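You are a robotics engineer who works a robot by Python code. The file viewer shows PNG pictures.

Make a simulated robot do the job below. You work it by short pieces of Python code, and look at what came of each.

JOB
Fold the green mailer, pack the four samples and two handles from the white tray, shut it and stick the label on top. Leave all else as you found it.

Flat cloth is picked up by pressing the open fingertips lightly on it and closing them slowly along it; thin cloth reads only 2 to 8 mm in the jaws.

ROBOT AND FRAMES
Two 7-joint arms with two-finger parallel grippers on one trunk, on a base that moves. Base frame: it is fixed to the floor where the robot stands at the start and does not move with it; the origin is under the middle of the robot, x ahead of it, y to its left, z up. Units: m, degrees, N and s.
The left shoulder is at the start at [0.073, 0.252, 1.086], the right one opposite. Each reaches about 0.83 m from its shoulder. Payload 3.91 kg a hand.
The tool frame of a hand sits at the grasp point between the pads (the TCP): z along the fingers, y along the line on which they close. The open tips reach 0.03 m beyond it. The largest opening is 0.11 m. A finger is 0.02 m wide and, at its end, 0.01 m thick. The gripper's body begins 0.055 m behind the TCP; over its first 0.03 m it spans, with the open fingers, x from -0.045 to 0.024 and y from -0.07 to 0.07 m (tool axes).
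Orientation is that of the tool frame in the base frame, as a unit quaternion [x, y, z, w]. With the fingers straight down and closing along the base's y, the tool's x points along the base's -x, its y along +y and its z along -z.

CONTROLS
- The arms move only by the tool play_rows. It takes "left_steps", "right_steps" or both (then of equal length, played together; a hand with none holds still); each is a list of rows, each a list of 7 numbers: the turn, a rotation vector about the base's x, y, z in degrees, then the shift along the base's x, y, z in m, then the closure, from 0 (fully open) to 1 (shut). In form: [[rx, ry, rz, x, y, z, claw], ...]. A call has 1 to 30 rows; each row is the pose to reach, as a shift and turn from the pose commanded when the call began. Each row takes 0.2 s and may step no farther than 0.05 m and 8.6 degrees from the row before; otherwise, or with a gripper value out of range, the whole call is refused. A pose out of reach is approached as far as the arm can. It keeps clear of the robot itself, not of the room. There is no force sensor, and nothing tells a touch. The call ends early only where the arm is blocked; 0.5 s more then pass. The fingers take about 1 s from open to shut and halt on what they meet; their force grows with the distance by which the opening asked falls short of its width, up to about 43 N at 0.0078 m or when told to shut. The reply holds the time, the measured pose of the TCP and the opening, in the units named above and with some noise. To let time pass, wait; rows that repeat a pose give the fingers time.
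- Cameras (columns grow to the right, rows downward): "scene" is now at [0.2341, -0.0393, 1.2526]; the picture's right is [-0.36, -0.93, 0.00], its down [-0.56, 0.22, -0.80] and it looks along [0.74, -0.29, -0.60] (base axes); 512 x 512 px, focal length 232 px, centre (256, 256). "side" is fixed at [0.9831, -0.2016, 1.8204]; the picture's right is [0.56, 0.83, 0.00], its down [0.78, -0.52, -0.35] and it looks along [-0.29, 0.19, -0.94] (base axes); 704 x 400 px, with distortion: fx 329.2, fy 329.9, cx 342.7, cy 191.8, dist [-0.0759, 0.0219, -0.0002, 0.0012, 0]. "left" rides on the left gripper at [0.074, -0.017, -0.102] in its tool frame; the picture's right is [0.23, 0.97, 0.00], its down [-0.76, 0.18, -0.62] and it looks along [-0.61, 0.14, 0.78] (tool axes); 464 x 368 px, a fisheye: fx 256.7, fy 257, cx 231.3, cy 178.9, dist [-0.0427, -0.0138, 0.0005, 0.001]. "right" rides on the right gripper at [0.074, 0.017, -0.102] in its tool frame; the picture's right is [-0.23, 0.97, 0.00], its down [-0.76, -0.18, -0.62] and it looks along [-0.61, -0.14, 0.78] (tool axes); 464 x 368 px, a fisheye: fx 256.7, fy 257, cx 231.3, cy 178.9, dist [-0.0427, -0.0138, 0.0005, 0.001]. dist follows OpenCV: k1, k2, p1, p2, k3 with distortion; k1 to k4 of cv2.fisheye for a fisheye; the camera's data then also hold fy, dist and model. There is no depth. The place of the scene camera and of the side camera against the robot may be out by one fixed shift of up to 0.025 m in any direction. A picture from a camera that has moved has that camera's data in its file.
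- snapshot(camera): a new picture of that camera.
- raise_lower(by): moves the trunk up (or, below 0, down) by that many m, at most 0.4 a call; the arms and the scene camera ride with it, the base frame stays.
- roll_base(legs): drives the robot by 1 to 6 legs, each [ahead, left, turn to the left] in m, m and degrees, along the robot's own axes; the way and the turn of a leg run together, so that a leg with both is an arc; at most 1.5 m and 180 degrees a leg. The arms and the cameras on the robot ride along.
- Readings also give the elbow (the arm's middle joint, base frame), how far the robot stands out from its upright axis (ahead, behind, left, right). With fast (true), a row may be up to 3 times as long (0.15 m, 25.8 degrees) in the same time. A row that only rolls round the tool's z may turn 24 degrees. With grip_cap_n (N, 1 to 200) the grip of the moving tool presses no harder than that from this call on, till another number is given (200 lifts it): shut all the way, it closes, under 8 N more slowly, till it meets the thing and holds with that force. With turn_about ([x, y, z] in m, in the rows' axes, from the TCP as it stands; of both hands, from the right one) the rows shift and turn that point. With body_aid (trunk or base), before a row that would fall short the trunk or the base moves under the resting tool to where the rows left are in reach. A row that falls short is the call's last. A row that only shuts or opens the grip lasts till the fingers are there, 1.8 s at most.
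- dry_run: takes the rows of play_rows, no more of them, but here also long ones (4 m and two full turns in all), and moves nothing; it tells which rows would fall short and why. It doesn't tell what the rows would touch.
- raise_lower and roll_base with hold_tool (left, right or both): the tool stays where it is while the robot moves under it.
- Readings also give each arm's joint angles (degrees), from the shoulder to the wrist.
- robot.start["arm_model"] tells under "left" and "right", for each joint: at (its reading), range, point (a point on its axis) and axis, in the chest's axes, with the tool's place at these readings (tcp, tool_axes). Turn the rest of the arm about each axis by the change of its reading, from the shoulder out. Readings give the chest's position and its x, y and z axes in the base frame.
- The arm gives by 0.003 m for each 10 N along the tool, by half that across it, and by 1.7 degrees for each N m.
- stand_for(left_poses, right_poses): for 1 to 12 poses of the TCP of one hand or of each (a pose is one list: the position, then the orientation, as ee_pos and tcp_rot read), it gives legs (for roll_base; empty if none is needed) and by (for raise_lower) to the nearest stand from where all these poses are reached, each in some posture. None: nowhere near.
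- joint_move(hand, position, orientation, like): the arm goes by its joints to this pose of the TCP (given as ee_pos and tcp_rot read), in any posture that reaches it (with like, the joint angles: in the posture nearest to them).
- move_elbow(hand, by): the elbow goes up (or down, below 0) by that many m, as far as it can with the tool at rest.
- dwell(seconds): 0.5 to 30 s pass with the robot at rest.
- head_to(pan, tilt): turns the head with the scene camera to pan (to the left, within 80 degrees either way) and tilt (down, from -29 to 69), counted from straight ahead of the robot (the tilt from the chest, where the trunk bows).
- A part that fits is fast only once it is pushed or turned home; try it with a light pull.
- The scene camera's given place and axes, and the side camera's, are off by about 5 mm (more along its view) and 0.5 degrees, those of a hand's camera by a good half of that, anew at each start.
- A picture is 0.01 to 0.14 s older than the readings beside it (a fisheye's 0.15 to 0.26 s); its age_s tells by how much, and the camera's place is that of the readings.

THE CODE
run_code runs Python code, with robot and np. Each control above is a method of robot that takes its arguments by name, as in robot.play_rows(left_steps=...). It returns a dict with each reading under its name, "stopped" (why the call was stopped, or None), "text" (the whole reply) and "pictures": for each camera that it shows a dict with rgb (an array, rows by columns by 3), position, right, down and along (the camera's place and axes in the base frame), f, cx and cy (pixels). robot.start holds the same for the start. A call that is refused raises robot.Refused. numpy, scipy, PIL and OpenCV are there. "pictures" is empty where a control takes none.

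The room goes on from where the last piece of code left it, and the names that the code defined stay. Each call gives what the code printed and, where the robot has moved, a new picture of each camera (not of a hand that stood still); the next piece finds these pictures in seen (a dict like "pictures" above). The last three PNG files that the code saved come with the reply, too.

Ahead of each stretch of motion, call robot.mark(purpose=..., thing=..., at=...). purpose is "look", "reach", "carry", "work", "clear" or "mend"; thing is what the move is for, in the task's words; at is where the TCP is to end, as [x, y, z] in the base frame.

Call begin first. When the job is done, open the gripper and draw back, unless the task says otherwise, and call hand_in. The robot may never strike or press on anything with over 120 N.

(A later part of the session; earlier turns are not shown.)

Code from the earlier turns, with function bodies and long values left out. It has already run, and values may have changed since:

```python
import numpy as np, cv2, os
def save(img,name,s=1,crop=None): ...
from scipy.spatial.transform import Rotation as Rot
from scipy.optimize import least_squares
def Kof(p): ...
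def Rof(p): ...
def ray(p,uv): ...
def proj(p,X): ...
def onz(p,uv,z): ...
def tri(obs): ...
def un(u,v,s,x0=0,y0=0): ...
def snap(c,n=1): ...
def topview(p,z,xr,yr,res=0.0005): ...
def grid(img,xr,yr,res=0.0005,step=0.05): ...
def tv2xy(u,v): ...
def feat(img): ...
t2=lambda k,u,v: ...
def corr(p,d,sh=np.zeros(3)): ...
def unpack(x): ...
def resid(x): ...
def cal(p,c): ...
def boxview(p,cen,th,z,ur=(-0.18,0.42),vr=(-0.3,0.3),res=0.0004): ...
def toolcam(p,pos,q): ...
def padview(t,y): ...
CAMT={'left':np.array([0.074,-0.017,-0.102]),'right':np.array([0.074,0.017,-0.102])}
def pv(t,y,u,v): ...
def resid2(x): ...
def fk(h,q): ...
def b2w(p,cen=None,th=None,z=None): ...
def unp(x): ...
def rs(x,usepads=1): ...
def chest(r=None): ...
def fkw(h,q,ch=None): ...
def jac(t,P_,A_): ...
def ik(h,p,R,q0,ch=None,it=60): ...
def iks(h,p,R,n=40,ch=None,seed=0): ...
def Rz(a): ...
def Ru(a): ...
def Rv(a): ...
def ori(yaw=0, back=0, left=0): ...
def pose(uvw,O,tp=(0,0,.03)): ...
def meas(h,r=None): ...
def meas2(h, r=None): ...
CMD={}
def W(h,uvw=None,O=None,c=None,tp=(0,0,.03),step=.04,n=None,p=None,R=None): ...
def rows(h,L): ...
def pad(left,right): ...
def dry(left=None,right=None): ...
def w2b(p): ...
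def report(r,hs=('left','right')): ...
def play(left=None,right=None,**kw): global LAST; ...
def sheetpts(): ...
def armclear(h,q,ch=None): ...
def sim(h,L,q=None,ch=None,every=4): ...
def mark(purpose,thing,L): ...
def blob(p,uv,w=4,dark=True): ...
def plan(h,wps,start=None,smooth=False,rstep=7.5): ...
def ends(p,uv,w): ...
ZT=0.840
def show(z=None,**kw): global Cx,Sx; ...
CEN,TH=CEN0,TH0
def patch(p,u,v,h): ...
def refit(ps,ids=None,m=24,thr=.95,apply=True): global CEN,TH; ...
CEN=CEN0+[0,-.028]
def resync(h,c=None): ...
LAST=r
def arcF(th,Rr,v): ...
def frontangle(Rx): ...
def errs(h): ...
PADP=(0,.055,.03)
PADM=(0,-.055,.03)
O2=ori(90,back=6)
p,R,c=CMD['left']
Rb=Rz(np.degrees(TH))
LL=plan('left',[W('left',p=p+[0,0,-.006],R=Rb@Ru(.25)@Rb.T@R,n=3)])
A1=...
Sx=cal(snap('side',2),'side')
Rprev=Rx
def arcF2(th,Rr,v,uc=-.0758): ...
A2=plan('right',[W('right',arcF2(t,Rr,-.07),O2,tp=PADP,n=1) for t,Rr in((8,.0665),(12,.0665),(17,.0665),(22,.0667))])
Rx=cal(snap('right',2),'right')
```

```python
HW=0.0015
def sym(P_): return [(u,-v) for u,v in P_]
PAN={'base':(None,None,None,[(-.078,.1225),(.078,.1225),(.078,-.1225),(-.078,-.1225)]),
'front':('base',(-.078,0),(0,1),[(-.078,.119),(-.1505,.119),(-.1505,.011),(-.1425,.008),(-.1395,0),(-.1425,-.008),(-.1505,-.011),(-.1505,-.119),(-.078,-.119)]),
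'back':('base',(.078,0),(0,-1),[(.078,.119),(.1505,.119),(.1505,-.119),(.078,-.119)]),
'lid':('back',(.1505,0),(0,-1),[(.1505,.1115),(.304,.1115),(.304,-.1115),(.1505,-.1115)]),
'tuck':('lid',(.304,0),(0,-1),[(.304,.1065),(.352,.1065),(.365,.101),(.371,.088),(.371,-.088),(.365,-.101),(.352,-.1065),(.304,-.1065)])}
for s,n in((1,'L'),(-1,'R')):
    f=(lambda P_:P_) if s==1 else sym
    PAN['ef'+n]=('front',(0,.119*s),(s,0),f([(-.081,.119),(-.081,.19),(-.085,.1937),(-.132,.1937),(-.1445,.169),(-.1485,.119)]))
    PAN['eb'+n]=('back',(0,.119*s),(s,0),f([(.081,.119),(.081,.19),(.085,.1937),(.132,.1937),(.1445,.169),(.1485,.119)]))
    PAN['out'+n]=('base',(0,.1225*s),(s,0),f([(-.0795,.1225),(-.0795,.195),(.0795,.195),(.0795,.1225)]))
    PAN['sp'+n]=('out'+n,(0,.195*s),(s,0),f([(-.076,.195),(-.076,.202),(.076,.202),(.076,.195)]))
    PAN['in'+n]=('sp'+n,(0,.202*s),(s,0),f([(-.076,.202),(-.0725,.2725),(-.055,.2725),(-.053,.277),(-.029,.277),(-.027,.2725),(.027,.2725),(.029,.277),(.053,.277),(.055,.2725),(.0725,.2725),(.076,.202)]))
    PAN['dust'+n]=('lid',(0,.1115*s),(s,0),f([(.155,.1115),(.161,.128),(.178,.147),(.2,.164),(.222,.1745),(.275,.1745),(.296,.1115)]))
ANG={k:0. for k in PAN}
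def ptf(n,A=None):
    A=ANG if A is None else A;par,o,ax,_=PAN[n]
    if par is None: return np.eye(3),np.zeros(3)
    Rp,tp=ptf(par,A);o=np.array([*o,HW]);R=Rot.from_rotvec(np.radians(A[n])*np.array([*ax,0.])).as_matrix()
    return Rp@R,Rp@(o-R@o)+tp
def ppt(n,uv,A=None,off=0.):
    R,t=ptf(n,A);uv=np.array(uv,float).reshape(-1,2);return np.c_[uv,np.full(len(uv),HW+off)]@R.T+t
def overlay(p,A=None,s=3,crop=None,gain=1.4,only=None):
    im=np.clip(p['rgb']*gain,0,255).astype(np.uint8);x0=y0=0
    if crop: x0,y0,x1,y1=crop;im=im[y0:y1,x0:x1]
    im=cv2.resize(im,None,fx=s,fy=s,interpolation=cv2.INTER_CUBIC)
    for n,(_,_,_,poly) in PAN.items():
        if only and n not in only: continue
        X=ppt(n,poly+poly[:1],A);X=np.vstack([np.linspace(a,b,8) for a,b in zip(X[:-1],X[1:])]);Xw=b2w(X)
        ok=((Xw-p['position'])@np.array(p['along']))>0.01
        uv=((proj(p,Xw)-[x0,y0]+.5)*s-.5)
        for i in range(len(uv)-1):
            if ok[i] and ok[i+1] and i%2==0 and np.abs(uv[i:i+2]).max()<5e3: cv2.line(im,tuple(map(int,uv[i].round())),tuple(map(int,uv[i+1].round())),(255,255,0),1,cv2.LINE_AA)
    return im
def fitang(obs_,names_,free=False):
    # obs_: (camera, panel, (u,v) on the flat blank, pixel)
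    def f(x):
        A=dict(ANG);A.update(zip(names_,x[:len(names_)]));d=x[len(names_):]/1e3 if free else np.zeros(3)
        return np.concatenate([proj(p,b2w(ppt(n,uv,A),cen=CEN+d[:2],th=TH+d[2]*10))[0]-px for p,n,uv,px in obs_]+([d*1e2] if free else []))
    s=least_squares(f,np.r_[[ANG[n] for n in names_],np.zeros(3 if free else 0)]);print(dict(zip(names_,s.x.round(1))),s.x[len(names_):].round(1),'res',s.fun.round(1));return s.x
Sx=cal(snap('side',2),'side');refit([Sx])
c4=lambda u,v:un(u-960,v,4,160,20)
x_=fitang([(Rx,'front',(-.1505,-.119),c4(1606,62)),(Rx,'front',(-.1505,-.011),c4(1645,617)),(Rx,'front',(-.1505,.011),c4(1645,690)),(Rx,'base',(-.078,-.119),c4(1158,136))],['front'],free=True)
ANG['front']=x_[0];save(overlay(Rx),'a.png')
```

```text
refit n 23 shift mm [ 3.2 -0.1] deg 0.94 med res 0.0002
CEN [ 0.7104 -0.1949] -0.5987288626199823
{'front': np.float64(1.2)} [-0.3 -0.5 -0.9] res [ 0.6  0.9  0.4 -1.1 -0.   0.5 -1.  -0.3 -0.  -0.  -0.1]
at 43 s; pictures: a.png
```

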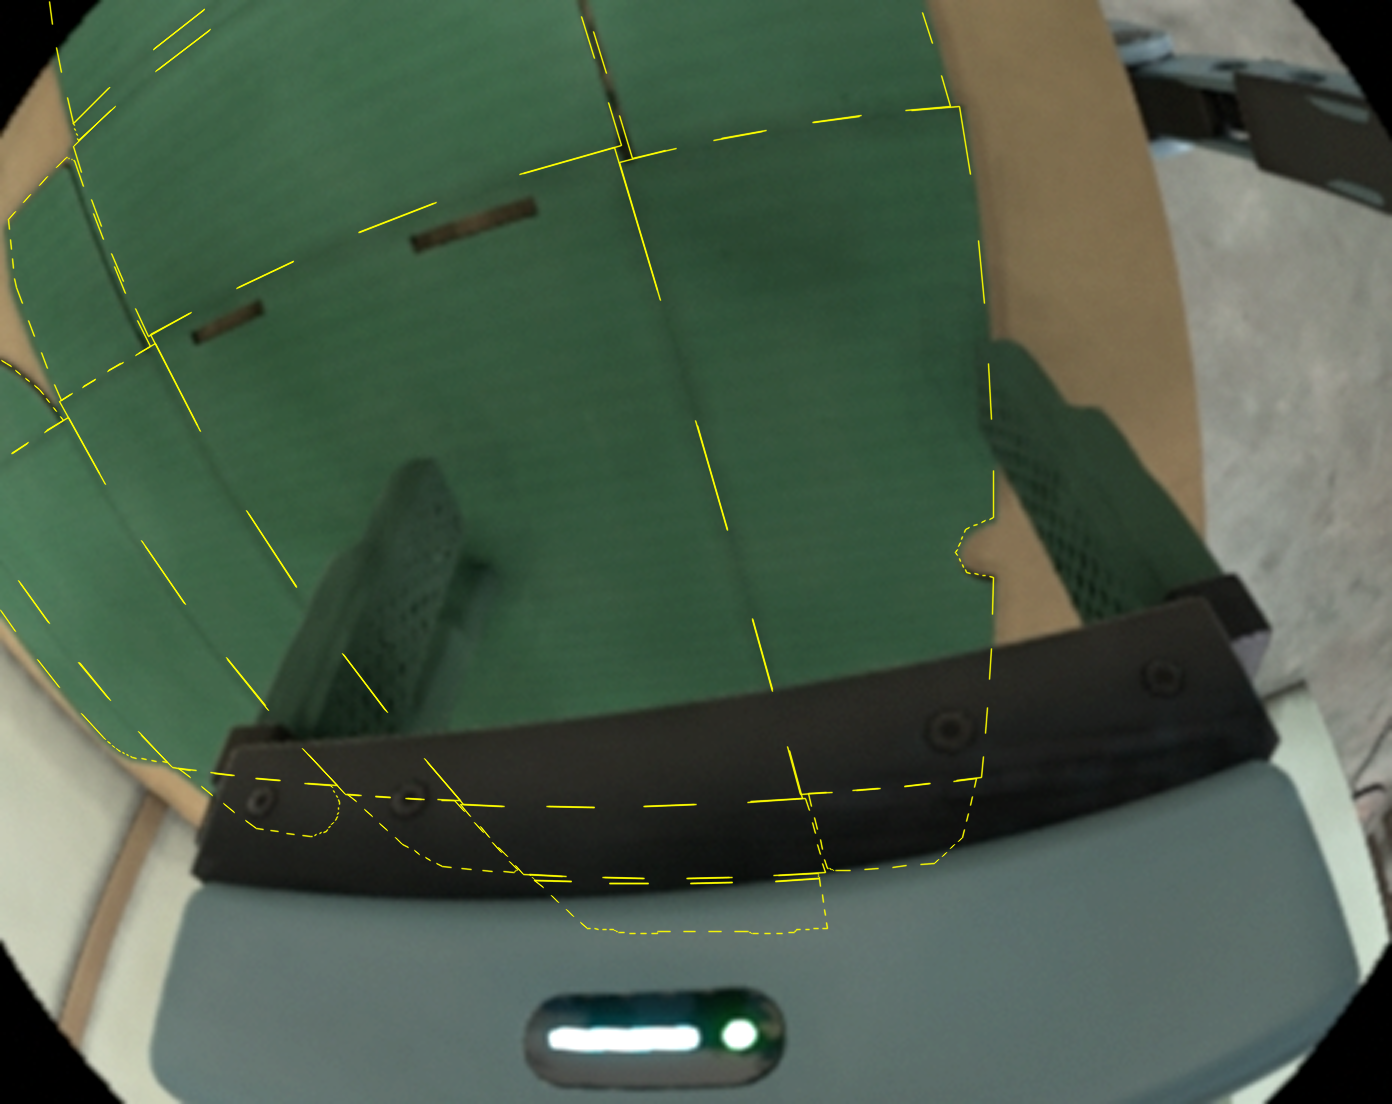

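```python
ANG['front']=0.5
O3=ori(0,left=-2.2)
UE=-.107
def arcE(th,Rr,u=UE): t=np.radians(th);return (u,-.119-Rr*np.cos(t),.0012+Rr*np.sin(t))
A1=plan('right',[W('right',(UE,-.203,.022),O3,tp=PADM,step=.03),W('right',(UE,-.200,.006),O3,tp=PADM,step=.016),W('right',(UE,-.198,.0),O3,tp=PADM,step=.006),W('right',(UE,-.1905,.0),O3,tp=PADM,step=.003)],smooth=1)
A2=plan('right',[W('right',arcE(t,.0712),O3,tp=PADM,n=1) for t in(3,7,12,18,24,30)],start=A1[-1])
sim('right',A1+A2,every=8);dry(right=A1+A2)
mark('reach','front right ear of the green mailer',A1)
r=play(right=A1)
errs('right')
Rx=cal(snap('right',2),'right');save(overlay(Rx),'a.png');save(np.clip(Rx['rgb']*1.5,0,255).astype(np.uint8),'b.png',9,(70,100,230,240))
```

```text
right 7 [  90.   11. -108.  109.   71.  -75.   83.] err 0.0000 elbow [ 0.68 -0.6   1.18] sheet 0.37
  right 15 [  84.   16. -107.  111.   66.  -75.  110.] err 0.0000 elbow [ 0.67 -0.63  1.15] sheet 0.39
  right 23 [  86.   15. -104.  111.   70.  -77.  111.] err 0.0001 elbow [ 0.68 -0.62  1.16] sheet 0.38
  right 24 [  87.   14. -103.  111.   71.  -78.  111.] err 0.0001 elbow [ 0.68 -0.62  1.16] sheet 0.38
right max err 0.0001 min sheet clearance 0.326
dry 25 rows: every row is in reach
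t 46.6 stopped None {"right joints allow a turn about the tool's z of": [100.0, -290.0]}
left tip(box) [0.0049 0.0437 0.0025] err mm [ 1.4 -1.  11. ] deg [-0.1 -0.3  0.7] grip 0.1101 q [  79   33  -92   94 -110   78 -129] elbow [0.52 0.07 1.13]
right tip(box) [-0.1066 -0.1388  0.0028] err mm [ 0.2 -3.   0.7] deg [-0.6 -0.3  0. ] grip 0.11 q [  84   15 -106  110   66  -76  111] elbow [ 0.68 -0.63  1.14]
right err mm [[0.2, -3.0, 0.7], [1.4, -2.4, 0.2], [-0.2, -4.2, -0.2]] [ 0.5 -3.2  0.3] deg [[-0.6, -0.3, 0.0], [-0.7, -0.3, 0.1], [-0.6, -0.2, 0.1]]
at 47 s; pictures: scene, right, side, a.png, b.png
```

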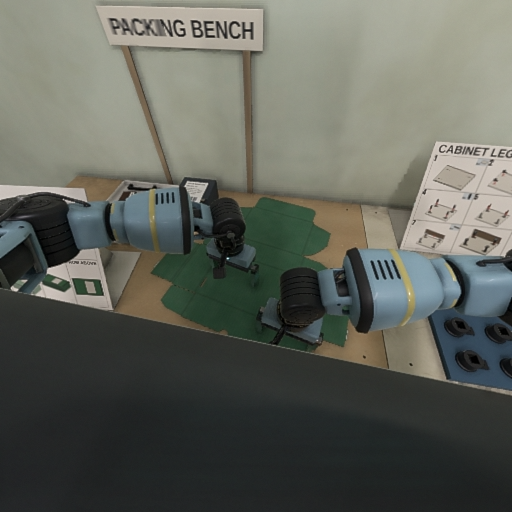

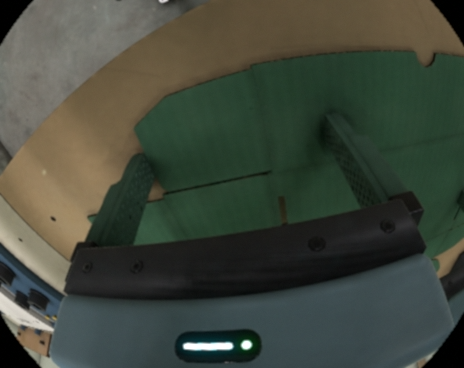

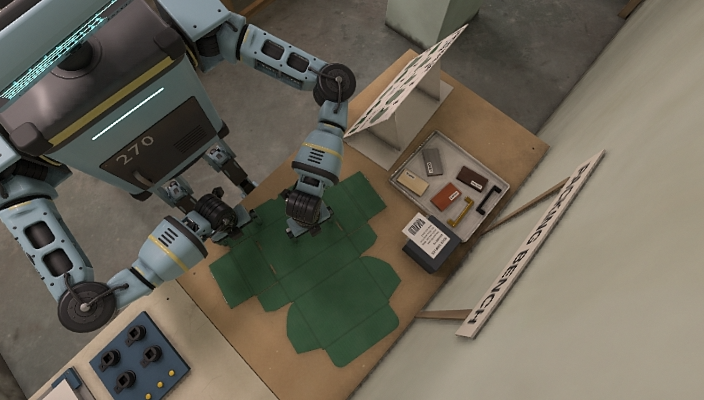

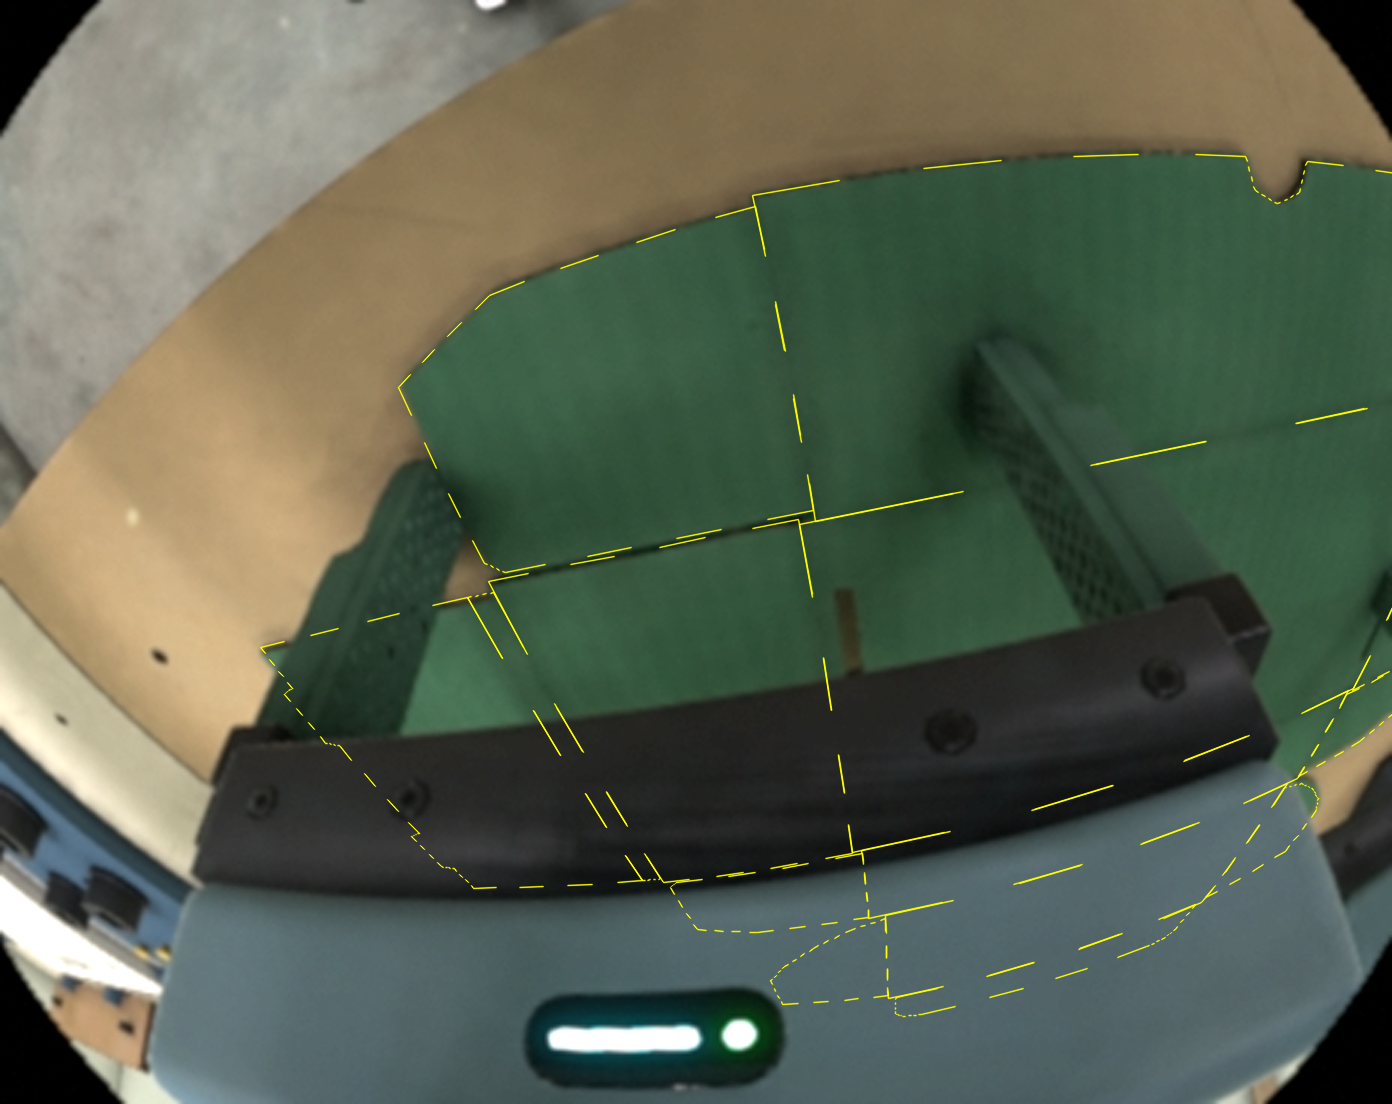

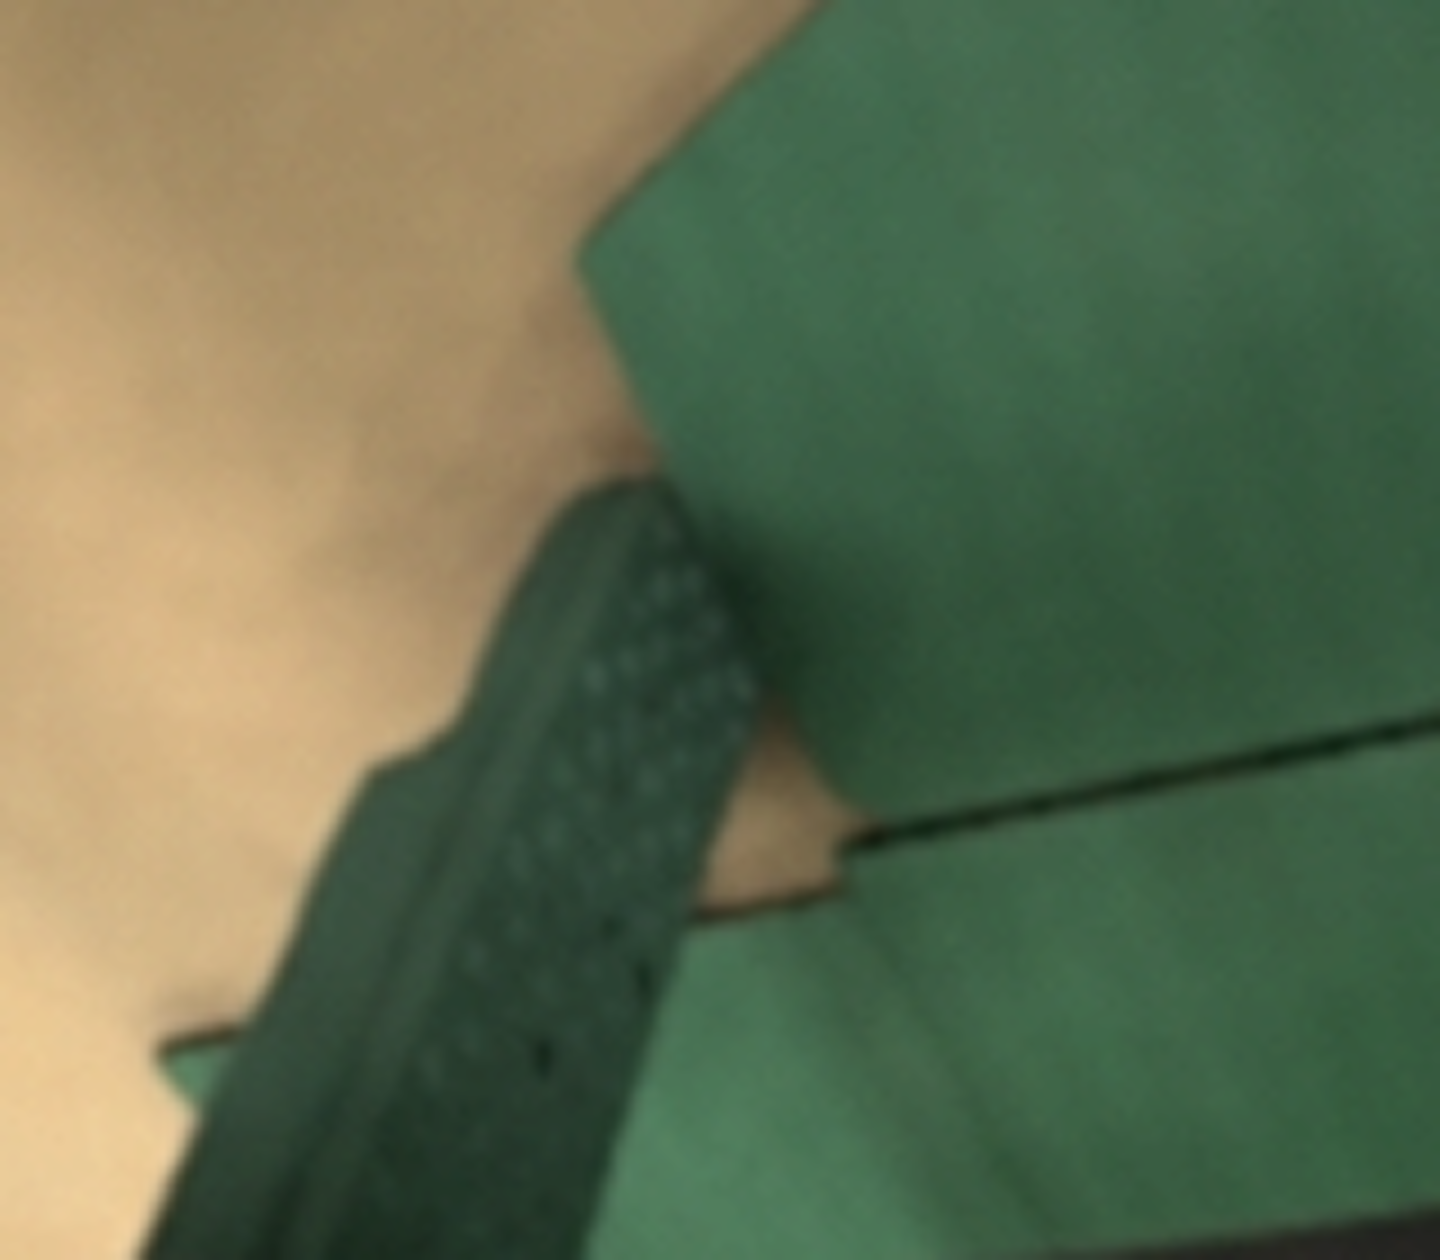

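```python
A2=plan('right',[W('right',arcE(t,.0712),O3,tp=PADM,n=1) for t in(3,7,12,18)])
mark('work','front right ear of the green mailer',A2)
r=play(right=A2)
errs('right')
Rx=cal(snap('right',2),'right');save(overlay(Rx,dict(ANG,efR=18)),'a.png')
```

```text
t 47.8 stopped None {"right joints allow a turn about the tool's z of": [90.0, -290.0]}
left tip(box) [0.0049 0.0435 0.0025] err mm [ 1.4 -1.  11. ] deg [-0.4 -0.5  0.6] grip 0.1101 q [  79   33  -92   94 -110   78 -130] elbow [0.52 0.07 1.13]
right tip(box) [-0.1076 -0.1357  0.0252] err mm [-0.6 -3.5 -0.1] deg [-0.9 -0.1  0. ] grip 0.11 q [  86   15 -105  111   69  -77  111] elbow [ 0.68 -0.62  1.16]
right err mm [[-0.6, -3.5, -0.1], [0.2, -3.9, -0.4], [-0.3, -4.2, -0.8]] [-0.2 -3.9 -0.4] deg [[-0.9, -0.1, 0.0], [-1.1, -0.2, 0.1], [-1.0, -0.1, 0.0]]
at 48 s; pictures: scene, right, side, a.png
```

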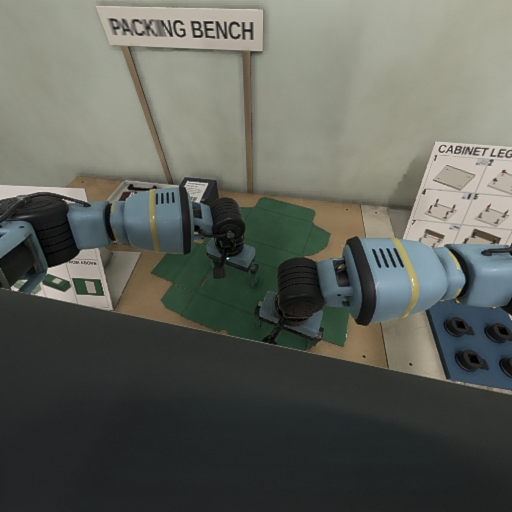

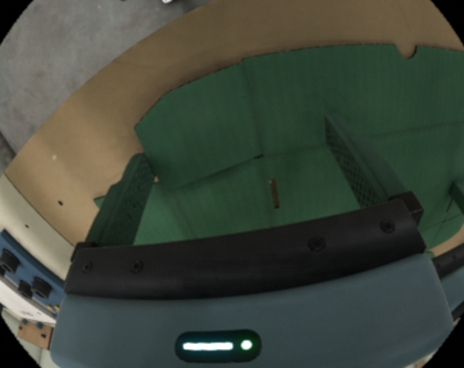

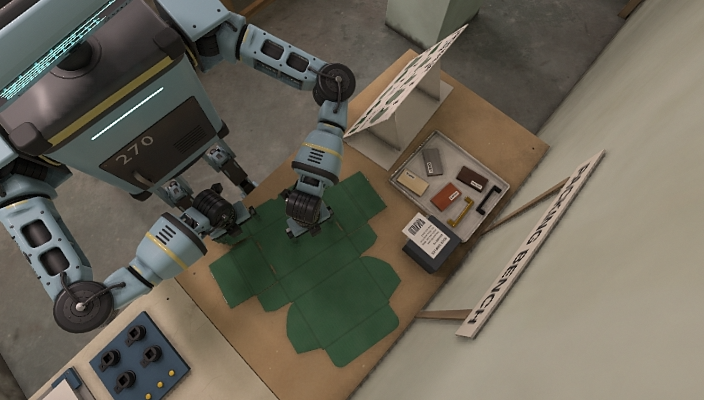

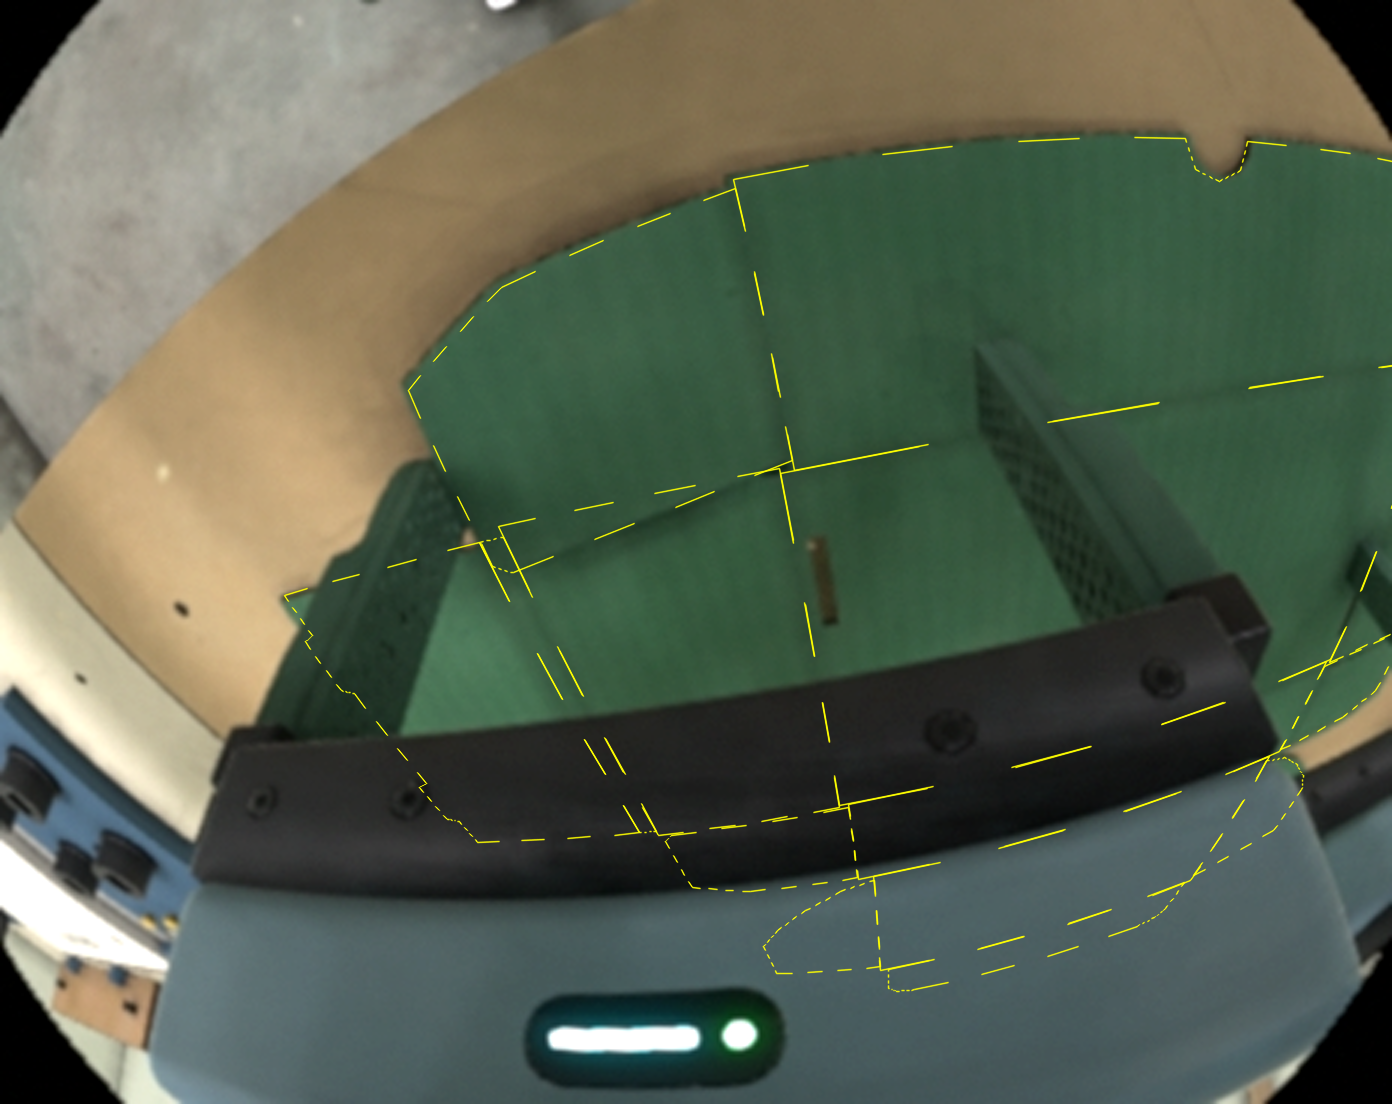

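```python
A2=plan('right',[W('right',arcE(t,.0718),O3,tp=PADM,n=1) for t in(25,32,39,46,54,62,70)])
dry(right=A2)
mark('work','front right ear of the green mailer',A2)
r=play(right=A2)
errs('right')
Rx=cal(snap('right',2),'right');save(overlay(Rx,dict(ANG,efR=70)),'a.png')
```

```text
dry 7 rows: every row is in reach
t 49.6 stopped None {"right joints allow a turn about the tool's z of": [80.0, -280.0]}
left tip(box) [0.0049 0.0435 0.0025] err mm [ 1.4 -1.  11. ] deg [-0.4 -0.5  0.6] grip 0.1101 q [  79   33  -92   94 -110   78 -129] elbow [0.52 0.07 1.13]
right tip(box) [-0.1075 -0.0885  0.0721] err mm [-0.6  0.6  1.3] deg [-0.8 -0.2  0. ] grip 0.11 q [  90    8 -100  107   75  -82  111] elbow [ 0.68 -0.58  1.18]
right err mm [[-0.6, 0.6, 1.3], [1.3, 1.3, 1.4], [1.0, 1.0, 2.9]] [0.6 0.9 1.9] deg [[-0.8, -0.2, 0.0], [-0.9, -0.3, 0.1], [-0.7, -0.2, 0.1]]
at 50 s; pictures: scene, right, side, a.png
```

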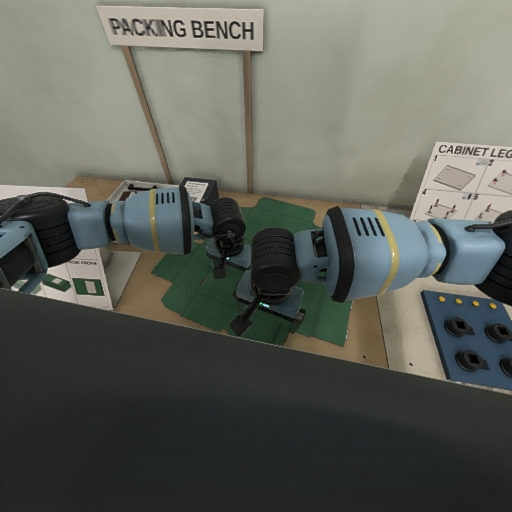

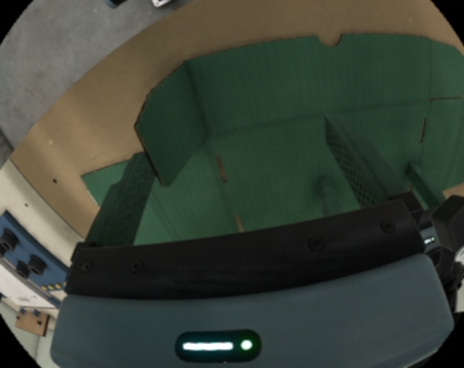

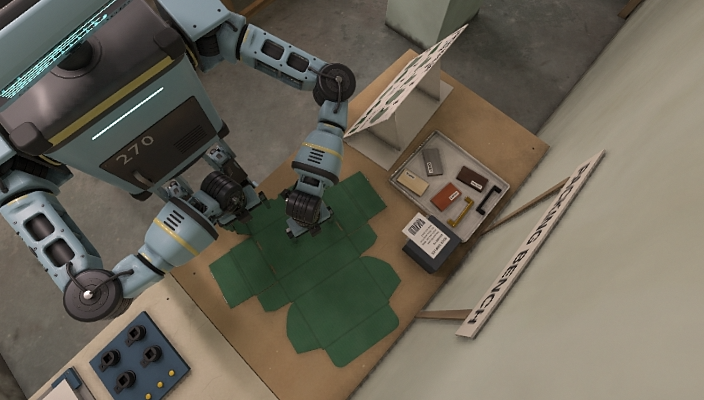

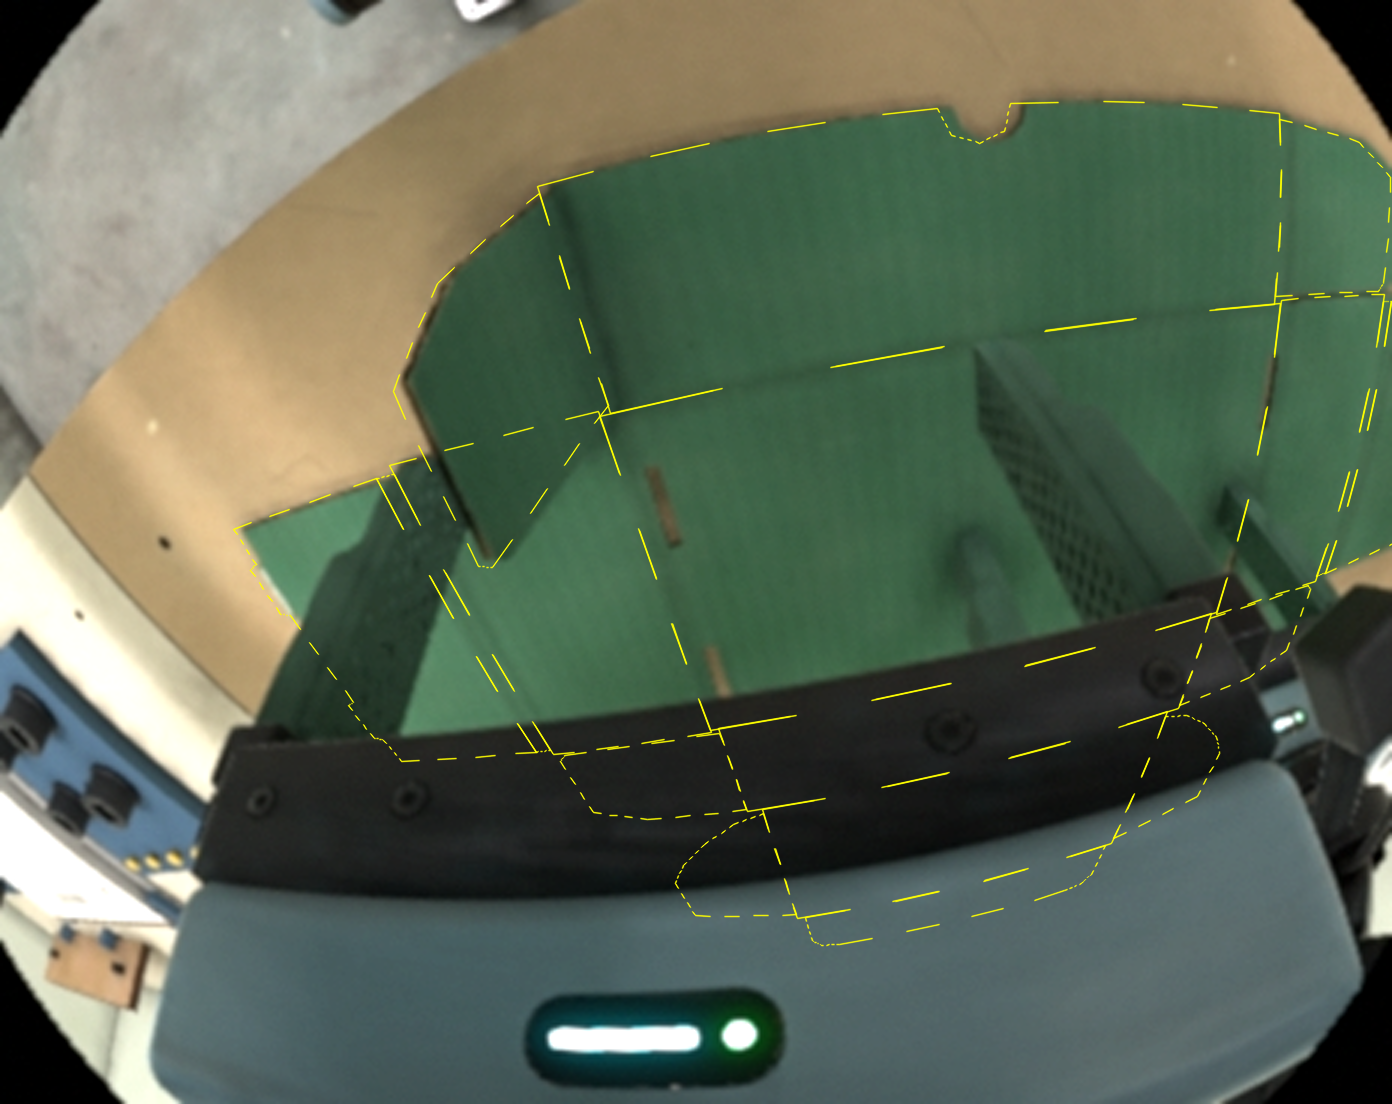

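```python
A2=plan('right',[W('right',arcE(66,.079),O3,tp=PADM,n=1),W('right',arcE(56,.084),O3,tp=PADM,n=1),W('right',arcE(44,.085),O3,tp=PADM,n=1)])
mark('work','front right ear of the green mailer',A2)
r=play(right=A2)
errs('right')
Sx=cal(snap('side',2),'side');refit([Sx])
Rx=cal(snap('right',2),'right');save(overlay(Rx,dict(ANG,efR=50)),'a.png')
```

```text
t 50.6 stopped None {"right joints allow a turn about the tool's z of": [80.0, -280.0]}
left tip(box) [0.0049 0.0435 0.0025] err mm [ 1.4 -1.  11. ] deg [-0.4 -0.5  0.6] grip 0.1101 q [  79   33  -92   94 -110   78 -129] elbow [0.52 0.07 1.13]
right tip(box) [-0.1083 -0.126   0.0611] err mm [-1.3 -0.8 -1.2] deg [-0.  -0.1  0. ] grip 0.11 q [  89   14 -102  113   73  -79  112] elbow [ 0.68 -0.62  1.18]
right err mm [[-1.3, -0.8, -1.2], [1.4, 1.6, -0.8], [0.7, 1.5, -1.1]] [ 0.2  0.8 -1. ] deg [[-0.0, -0.1, 0.0], [-0.1, -0.4, 0.1], [0.1, -0.2, 0.1]]
refit n 22 shift mm [0.  0.1] deg -0.06 med res 0.0002
CEN [ 0.7104 -0.1948] -0.6542451842652891
at 51 s; pictures: scene, right, side, a.png
```

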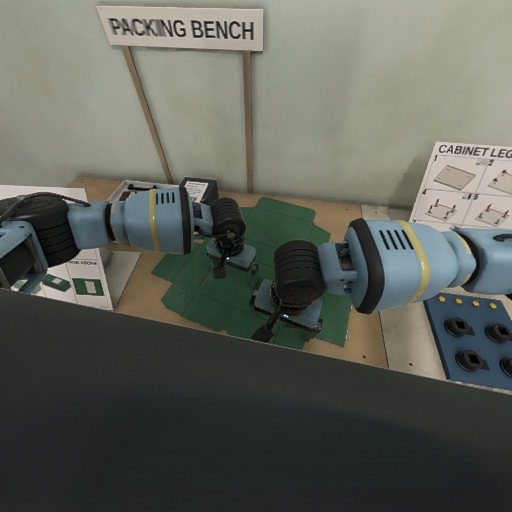

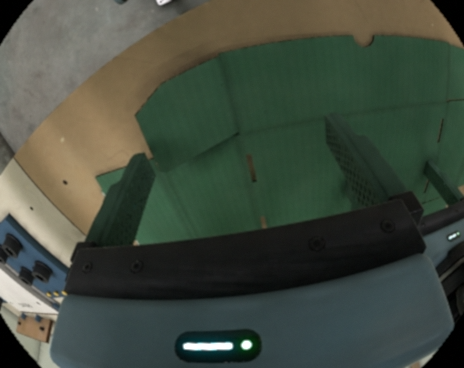

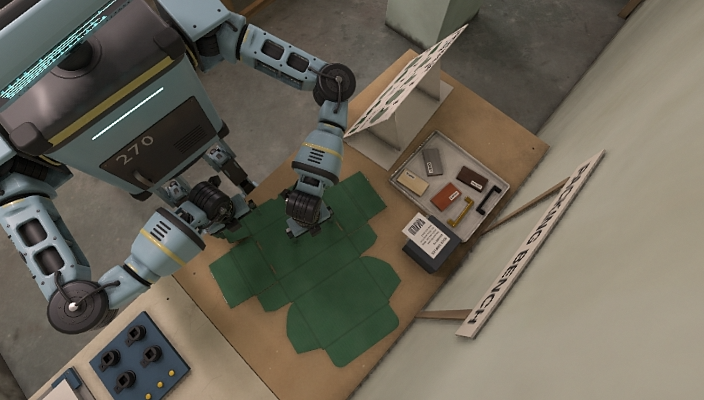

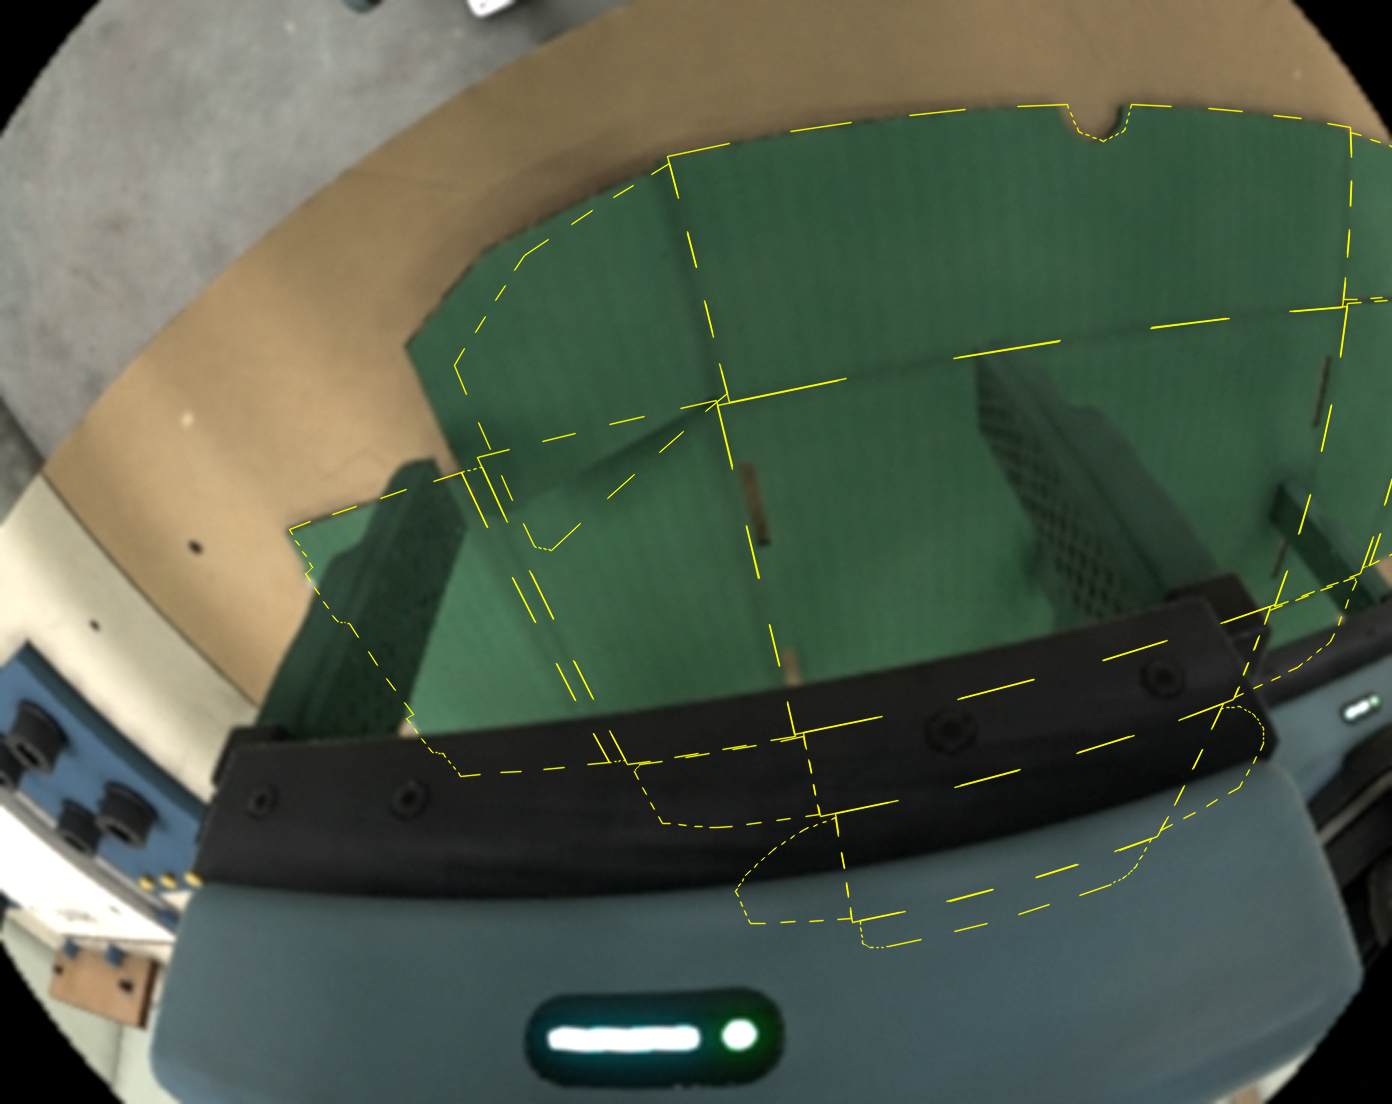

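```python
c3=lambda u,v:un(u,v,3)
ANG['efR']=30
x_=fitang([(Rx,'efR',(-.132,-.1937),c3(405,345)),(Rx,'efR',(-.1445,-.169),c3(484,250)),(Rx,'front',(-.1505,-.011),c3(1061,105)),(Rx,'front',(-.1505,.011),c3(1126,103)),(Rx,'outR',(-.0725,-.2725),c3(288,529))],['efR','front'])
ANG['efR'],ANG['front']=x_[:2]
Rx2=cal(snap('right',2),'right');print(np.abs(Rx2['rgb'].astype(float)-Rx['rgb']).mean())
save(overlay(Rx2),'a.png')
```

```text
{'efR': np.float64(28.3), 'front': np.float64(-0.1)} [] res [ 0.7 -0.9  0.7 -0.4  1.4 -0.4  1.   0.3  0.2 -0.1]
1.2428727042728636
at 51 s; pictures: a.png
```

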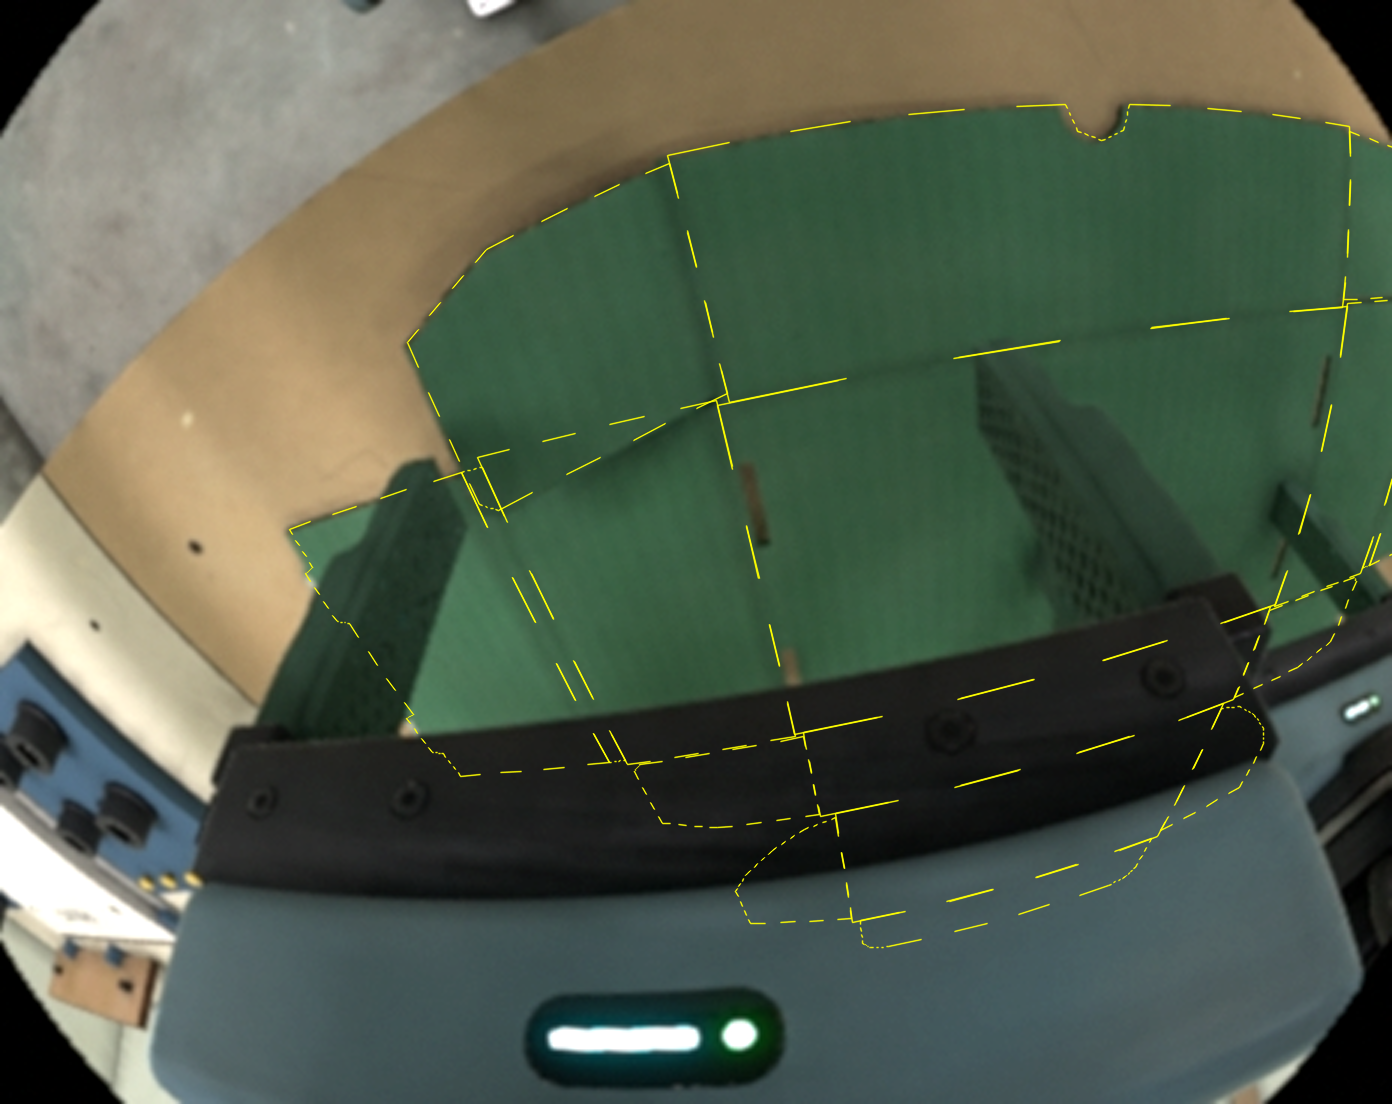

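```python
def handboxes(h,c):
    g=.055*(1-c);cy=CAMT[h][1];B={}
    for s in(1,-1):
        B['tip%+d'%s]=((-.01,.01),sorted((s*g,s*(g+.01))),(0,.03));B['fing%+d'%s]=((-.01,.01),sorted((s*g,s*(g+.016))),(-.055,0))
    yy=max(.063,g+.018)
    B['rail']=((-.022,.022),(-yy,yy),(-.072,-.053));B['body']=((-.027,.027),(-.063,.063),(-.108,-.068));B['cube']=((-.052,-.02),(-.018,.018),(-.102,-.066))
    B['flange']=((-.04,.04),(-.04,.04),(-.15,-.105));B['cam']=((.058,.104),(cy-.02,cy+.02),(-.135,-.09));B['brk']=((.03,.08),(cy-.012,cy+.012),(-.15,-.12));B['drum']=((-.05,.05),(-.05,.05),(-.24,-.15))
    return {k:np.array(v) for k,v in B.items()}
from matplotlib.path import Path as MP
```

```text
Traceback (most recent call last):
  File "code47", line 10, in <module>
    from matplotlib.path import Path as MP
ModuleNotFoundError: No module named 'matplotlib'
at 51 s; pictures: none, as the robot has not moved
```

```python
def panpts(n,d=.006):
    poly=np.array(PAN[n][3],np.float32);lo,hi=poly.min(0),poly.max(0)
    g=[(a,b) for a in np.arange(lo[0],hi[0],d) for b in np.arange(lo[1],hi[1],d) if cv2.pointPolygonTest(poly*1000,(float(a*1000),float(b*1000)),False)>0]
    for a,b in zip(poly,np.roll(poly,-1,0)): g+=list(np.linspace(a,b,int(np.linalg.norm(b-a)/.004)+2))
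    return np.array(g,float)
PPTS={n:panpts(n) for n in PAN}
def boxd(X,b): 
    q=np.abs(X-b.mean(1))-(b[:,1]-b[:,0])/2;return np.linalg.norm(np.maximum(q,0),axis=1)+np.minimum(q.max(1),0)
def corners(b): return np.array([[x,y,z] for x in b[0] for y in b[1] for z in b[2]])
def clear(h,ps,A=None,skip=(),thr=.008,other=True):
    p,R,c=ps;B=handboxes(h,c);out={}
    for k,b in B.items():
        z=(corners(b)@R.T+p)[:,2].min()-ZT
        if z<thr and k[:3]!='tip': out[k+'/bench']=round(z*1e3)
    for n in PAN:
        X=(b2w(ppt(n,PPTS[n],A))-p)@R
        for k,b in B.items():
            if n in skip and k[:3] in('tip','fin'): continue
            d=boxd(X,b).min()-.0015
            if d<thr: out[k+'/'+n]=round(d*1e3)
    if other is not None:
        o='left' if h=='right' else 'right';po,Ro,co=CMD[o] if other is True else other
        for ko,bo in handboxes(o,co).items():
            g=np.array([[x,y,z] for x in np.linspace(*bo[0],4) for y in np.linspace(*bo[1],4) for z in np.linspace(*bo[2],4)]);X=(g@Ro.T+po-p)@R
            for k,b in B.items():
                d=boxd(X,b).min()
                if d<thr+.005: out[k+'/other '+ko]=round(d*1e3)
    return out
def grippose(n,uv,dirn,A,flip=1,depth=.015):
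    # pinch panel n at uv (flat blank); dirn: the way the fingers point, on the flat blank; flip: tool y along the inner normal (+1)
    R,t=ptf(n,A);d=np.array([*dirn,0.]);d/=np.linalg.norm(d);z=R@d;y=flip*R[:,2];O=np.array([np.cross(y,z),y,z]).T
    return pose(ppt(n,uv,A)[0],O,(0,0,.03-depth))
def eardir(n,gam):
    g=np.radians(gam);su=1 if n[1]=='f' else -1;sv=1 if n[2]=='R' else -1
    return (su*np.sin(g),sv*np.cos(g))
def test(h,seq,skip,q=None):
    q=np.array(LAST[h+'_joint angles'] if q is None else q);prev=CMD[h]
    for lab,A,ps in seq:
        for p,R,c in plan(h,[W(h,p=ps[0],R=ps[1])],start=prev): q,e=ik(h,p,R,q)
        prev=ps;print(lab,'tcp',w2b(ps[0]).round(3),q.round(0).astype(int),'e%.3f'%e,'elb',fkw(h,q)[2][3].round(2),clear(h,ps,A,skip))
    return q
seq=[]
for tw,al,gam in((0,70,10),(20,65,20),(40,55,30),(60,40,40),(80,15,50),(95,0,55),(120,0,55),(140,0,55)):
    A=dict(ANG,front=tw,efR=al);seq.append(((tw,al,gam),A,[*grippose('efR',(-.117,-.172),eardir('efR',gam),A),.97]))
test('right',seq,('efR',))
seq=[]
for tw,al,gam in((0,72,20),(25,72,20),(50,72,20),(75,72,20)):
    A=dict(ANG,front=tw,efR=al);seq.append(((tw,al,gam),A,[*grippose('efR',(-.117,-.172),eardir('efR',gam),A),.97]))
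test('right',seq,('efR',))
```

```text
(0, 70, 10) tcp [-0.12  -0.142  0.065] [  83   24 -107  127   42  -69  125] e0.000 elb [ 0.67 -0.68  1.14] {}
(20, 65, 20) tcp [-0.099 -0.147  0.074] [  83   30 -103  123   55  -59  120] e0.000 elb [ 0.67 -0.71  1.15] {}
(40, 55, 30) tcp [-0.079 -0.157  0.073] [  80   36 -100  119   65  -50  118] e0.000 elb [ 0.65 -0.75  1.14] {}
(60, 40, 40) tcp [-0.066 -0.168  0.064] [ 75  41 -96 117  71 -43 126] e0.000 elb [ 0.63 -0.77  1.13] {}
(80, 15, 50) tcp [-0.071 -0.18   0.054] [ 67  44 -91 120  60 -43 159] e0.000 elb [ 0.61 -0.79  1.11] {}
(95, 0, 55) tcp [-0.074 -0.181  0.053] [ 56  42 -76 119  63 -56 172] e0.000 elb [ 0.58 -0.79  1.06] {}
(120, 0, 55) tcp [-0.052 -0.181  0.046] [ 58  37 -73 100  96 -63 158] e0.000 elb [ 0.6  -0.76  1.06] {}
(140, 0, 55) tcp [-0.039 -0.181  0.034] [ 57  30 -71  81 114 -76 151] e0.000 elb [ 0.61 -0.72  1.05] {'rail/bench': 6, 'tip+1/outR': 3, 'rail/inR': 3}
(0, 72, 20) tcp [-0.122 -0.14   0.065] [  84   18 -112  128   33  -79  135] e0.000 elb [ 0.68 -0.65  1.14] {}
(25, 72, 20) tcp [-0.091 -0.14   0.078] [  88   26 -104  117   70  -61  112] e0.000 elb [ 0.68 -0.69  1.17] {}
(50, 72, 20) tcp [-0.057 -0.14   0.076] [ 84  25 -97  95 106 -65  83] e0.000 elb [ 0.67 -0.68  1.15] {}
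(75, 72, 20) tcp [-0.028 -0.14   0.061] [ 76  16 -92  64 128 -86  65] e0.000 elb [ 0.66 -0.63  1.11] {}
at 51 s; pictures: none, as the robot has not moved
```

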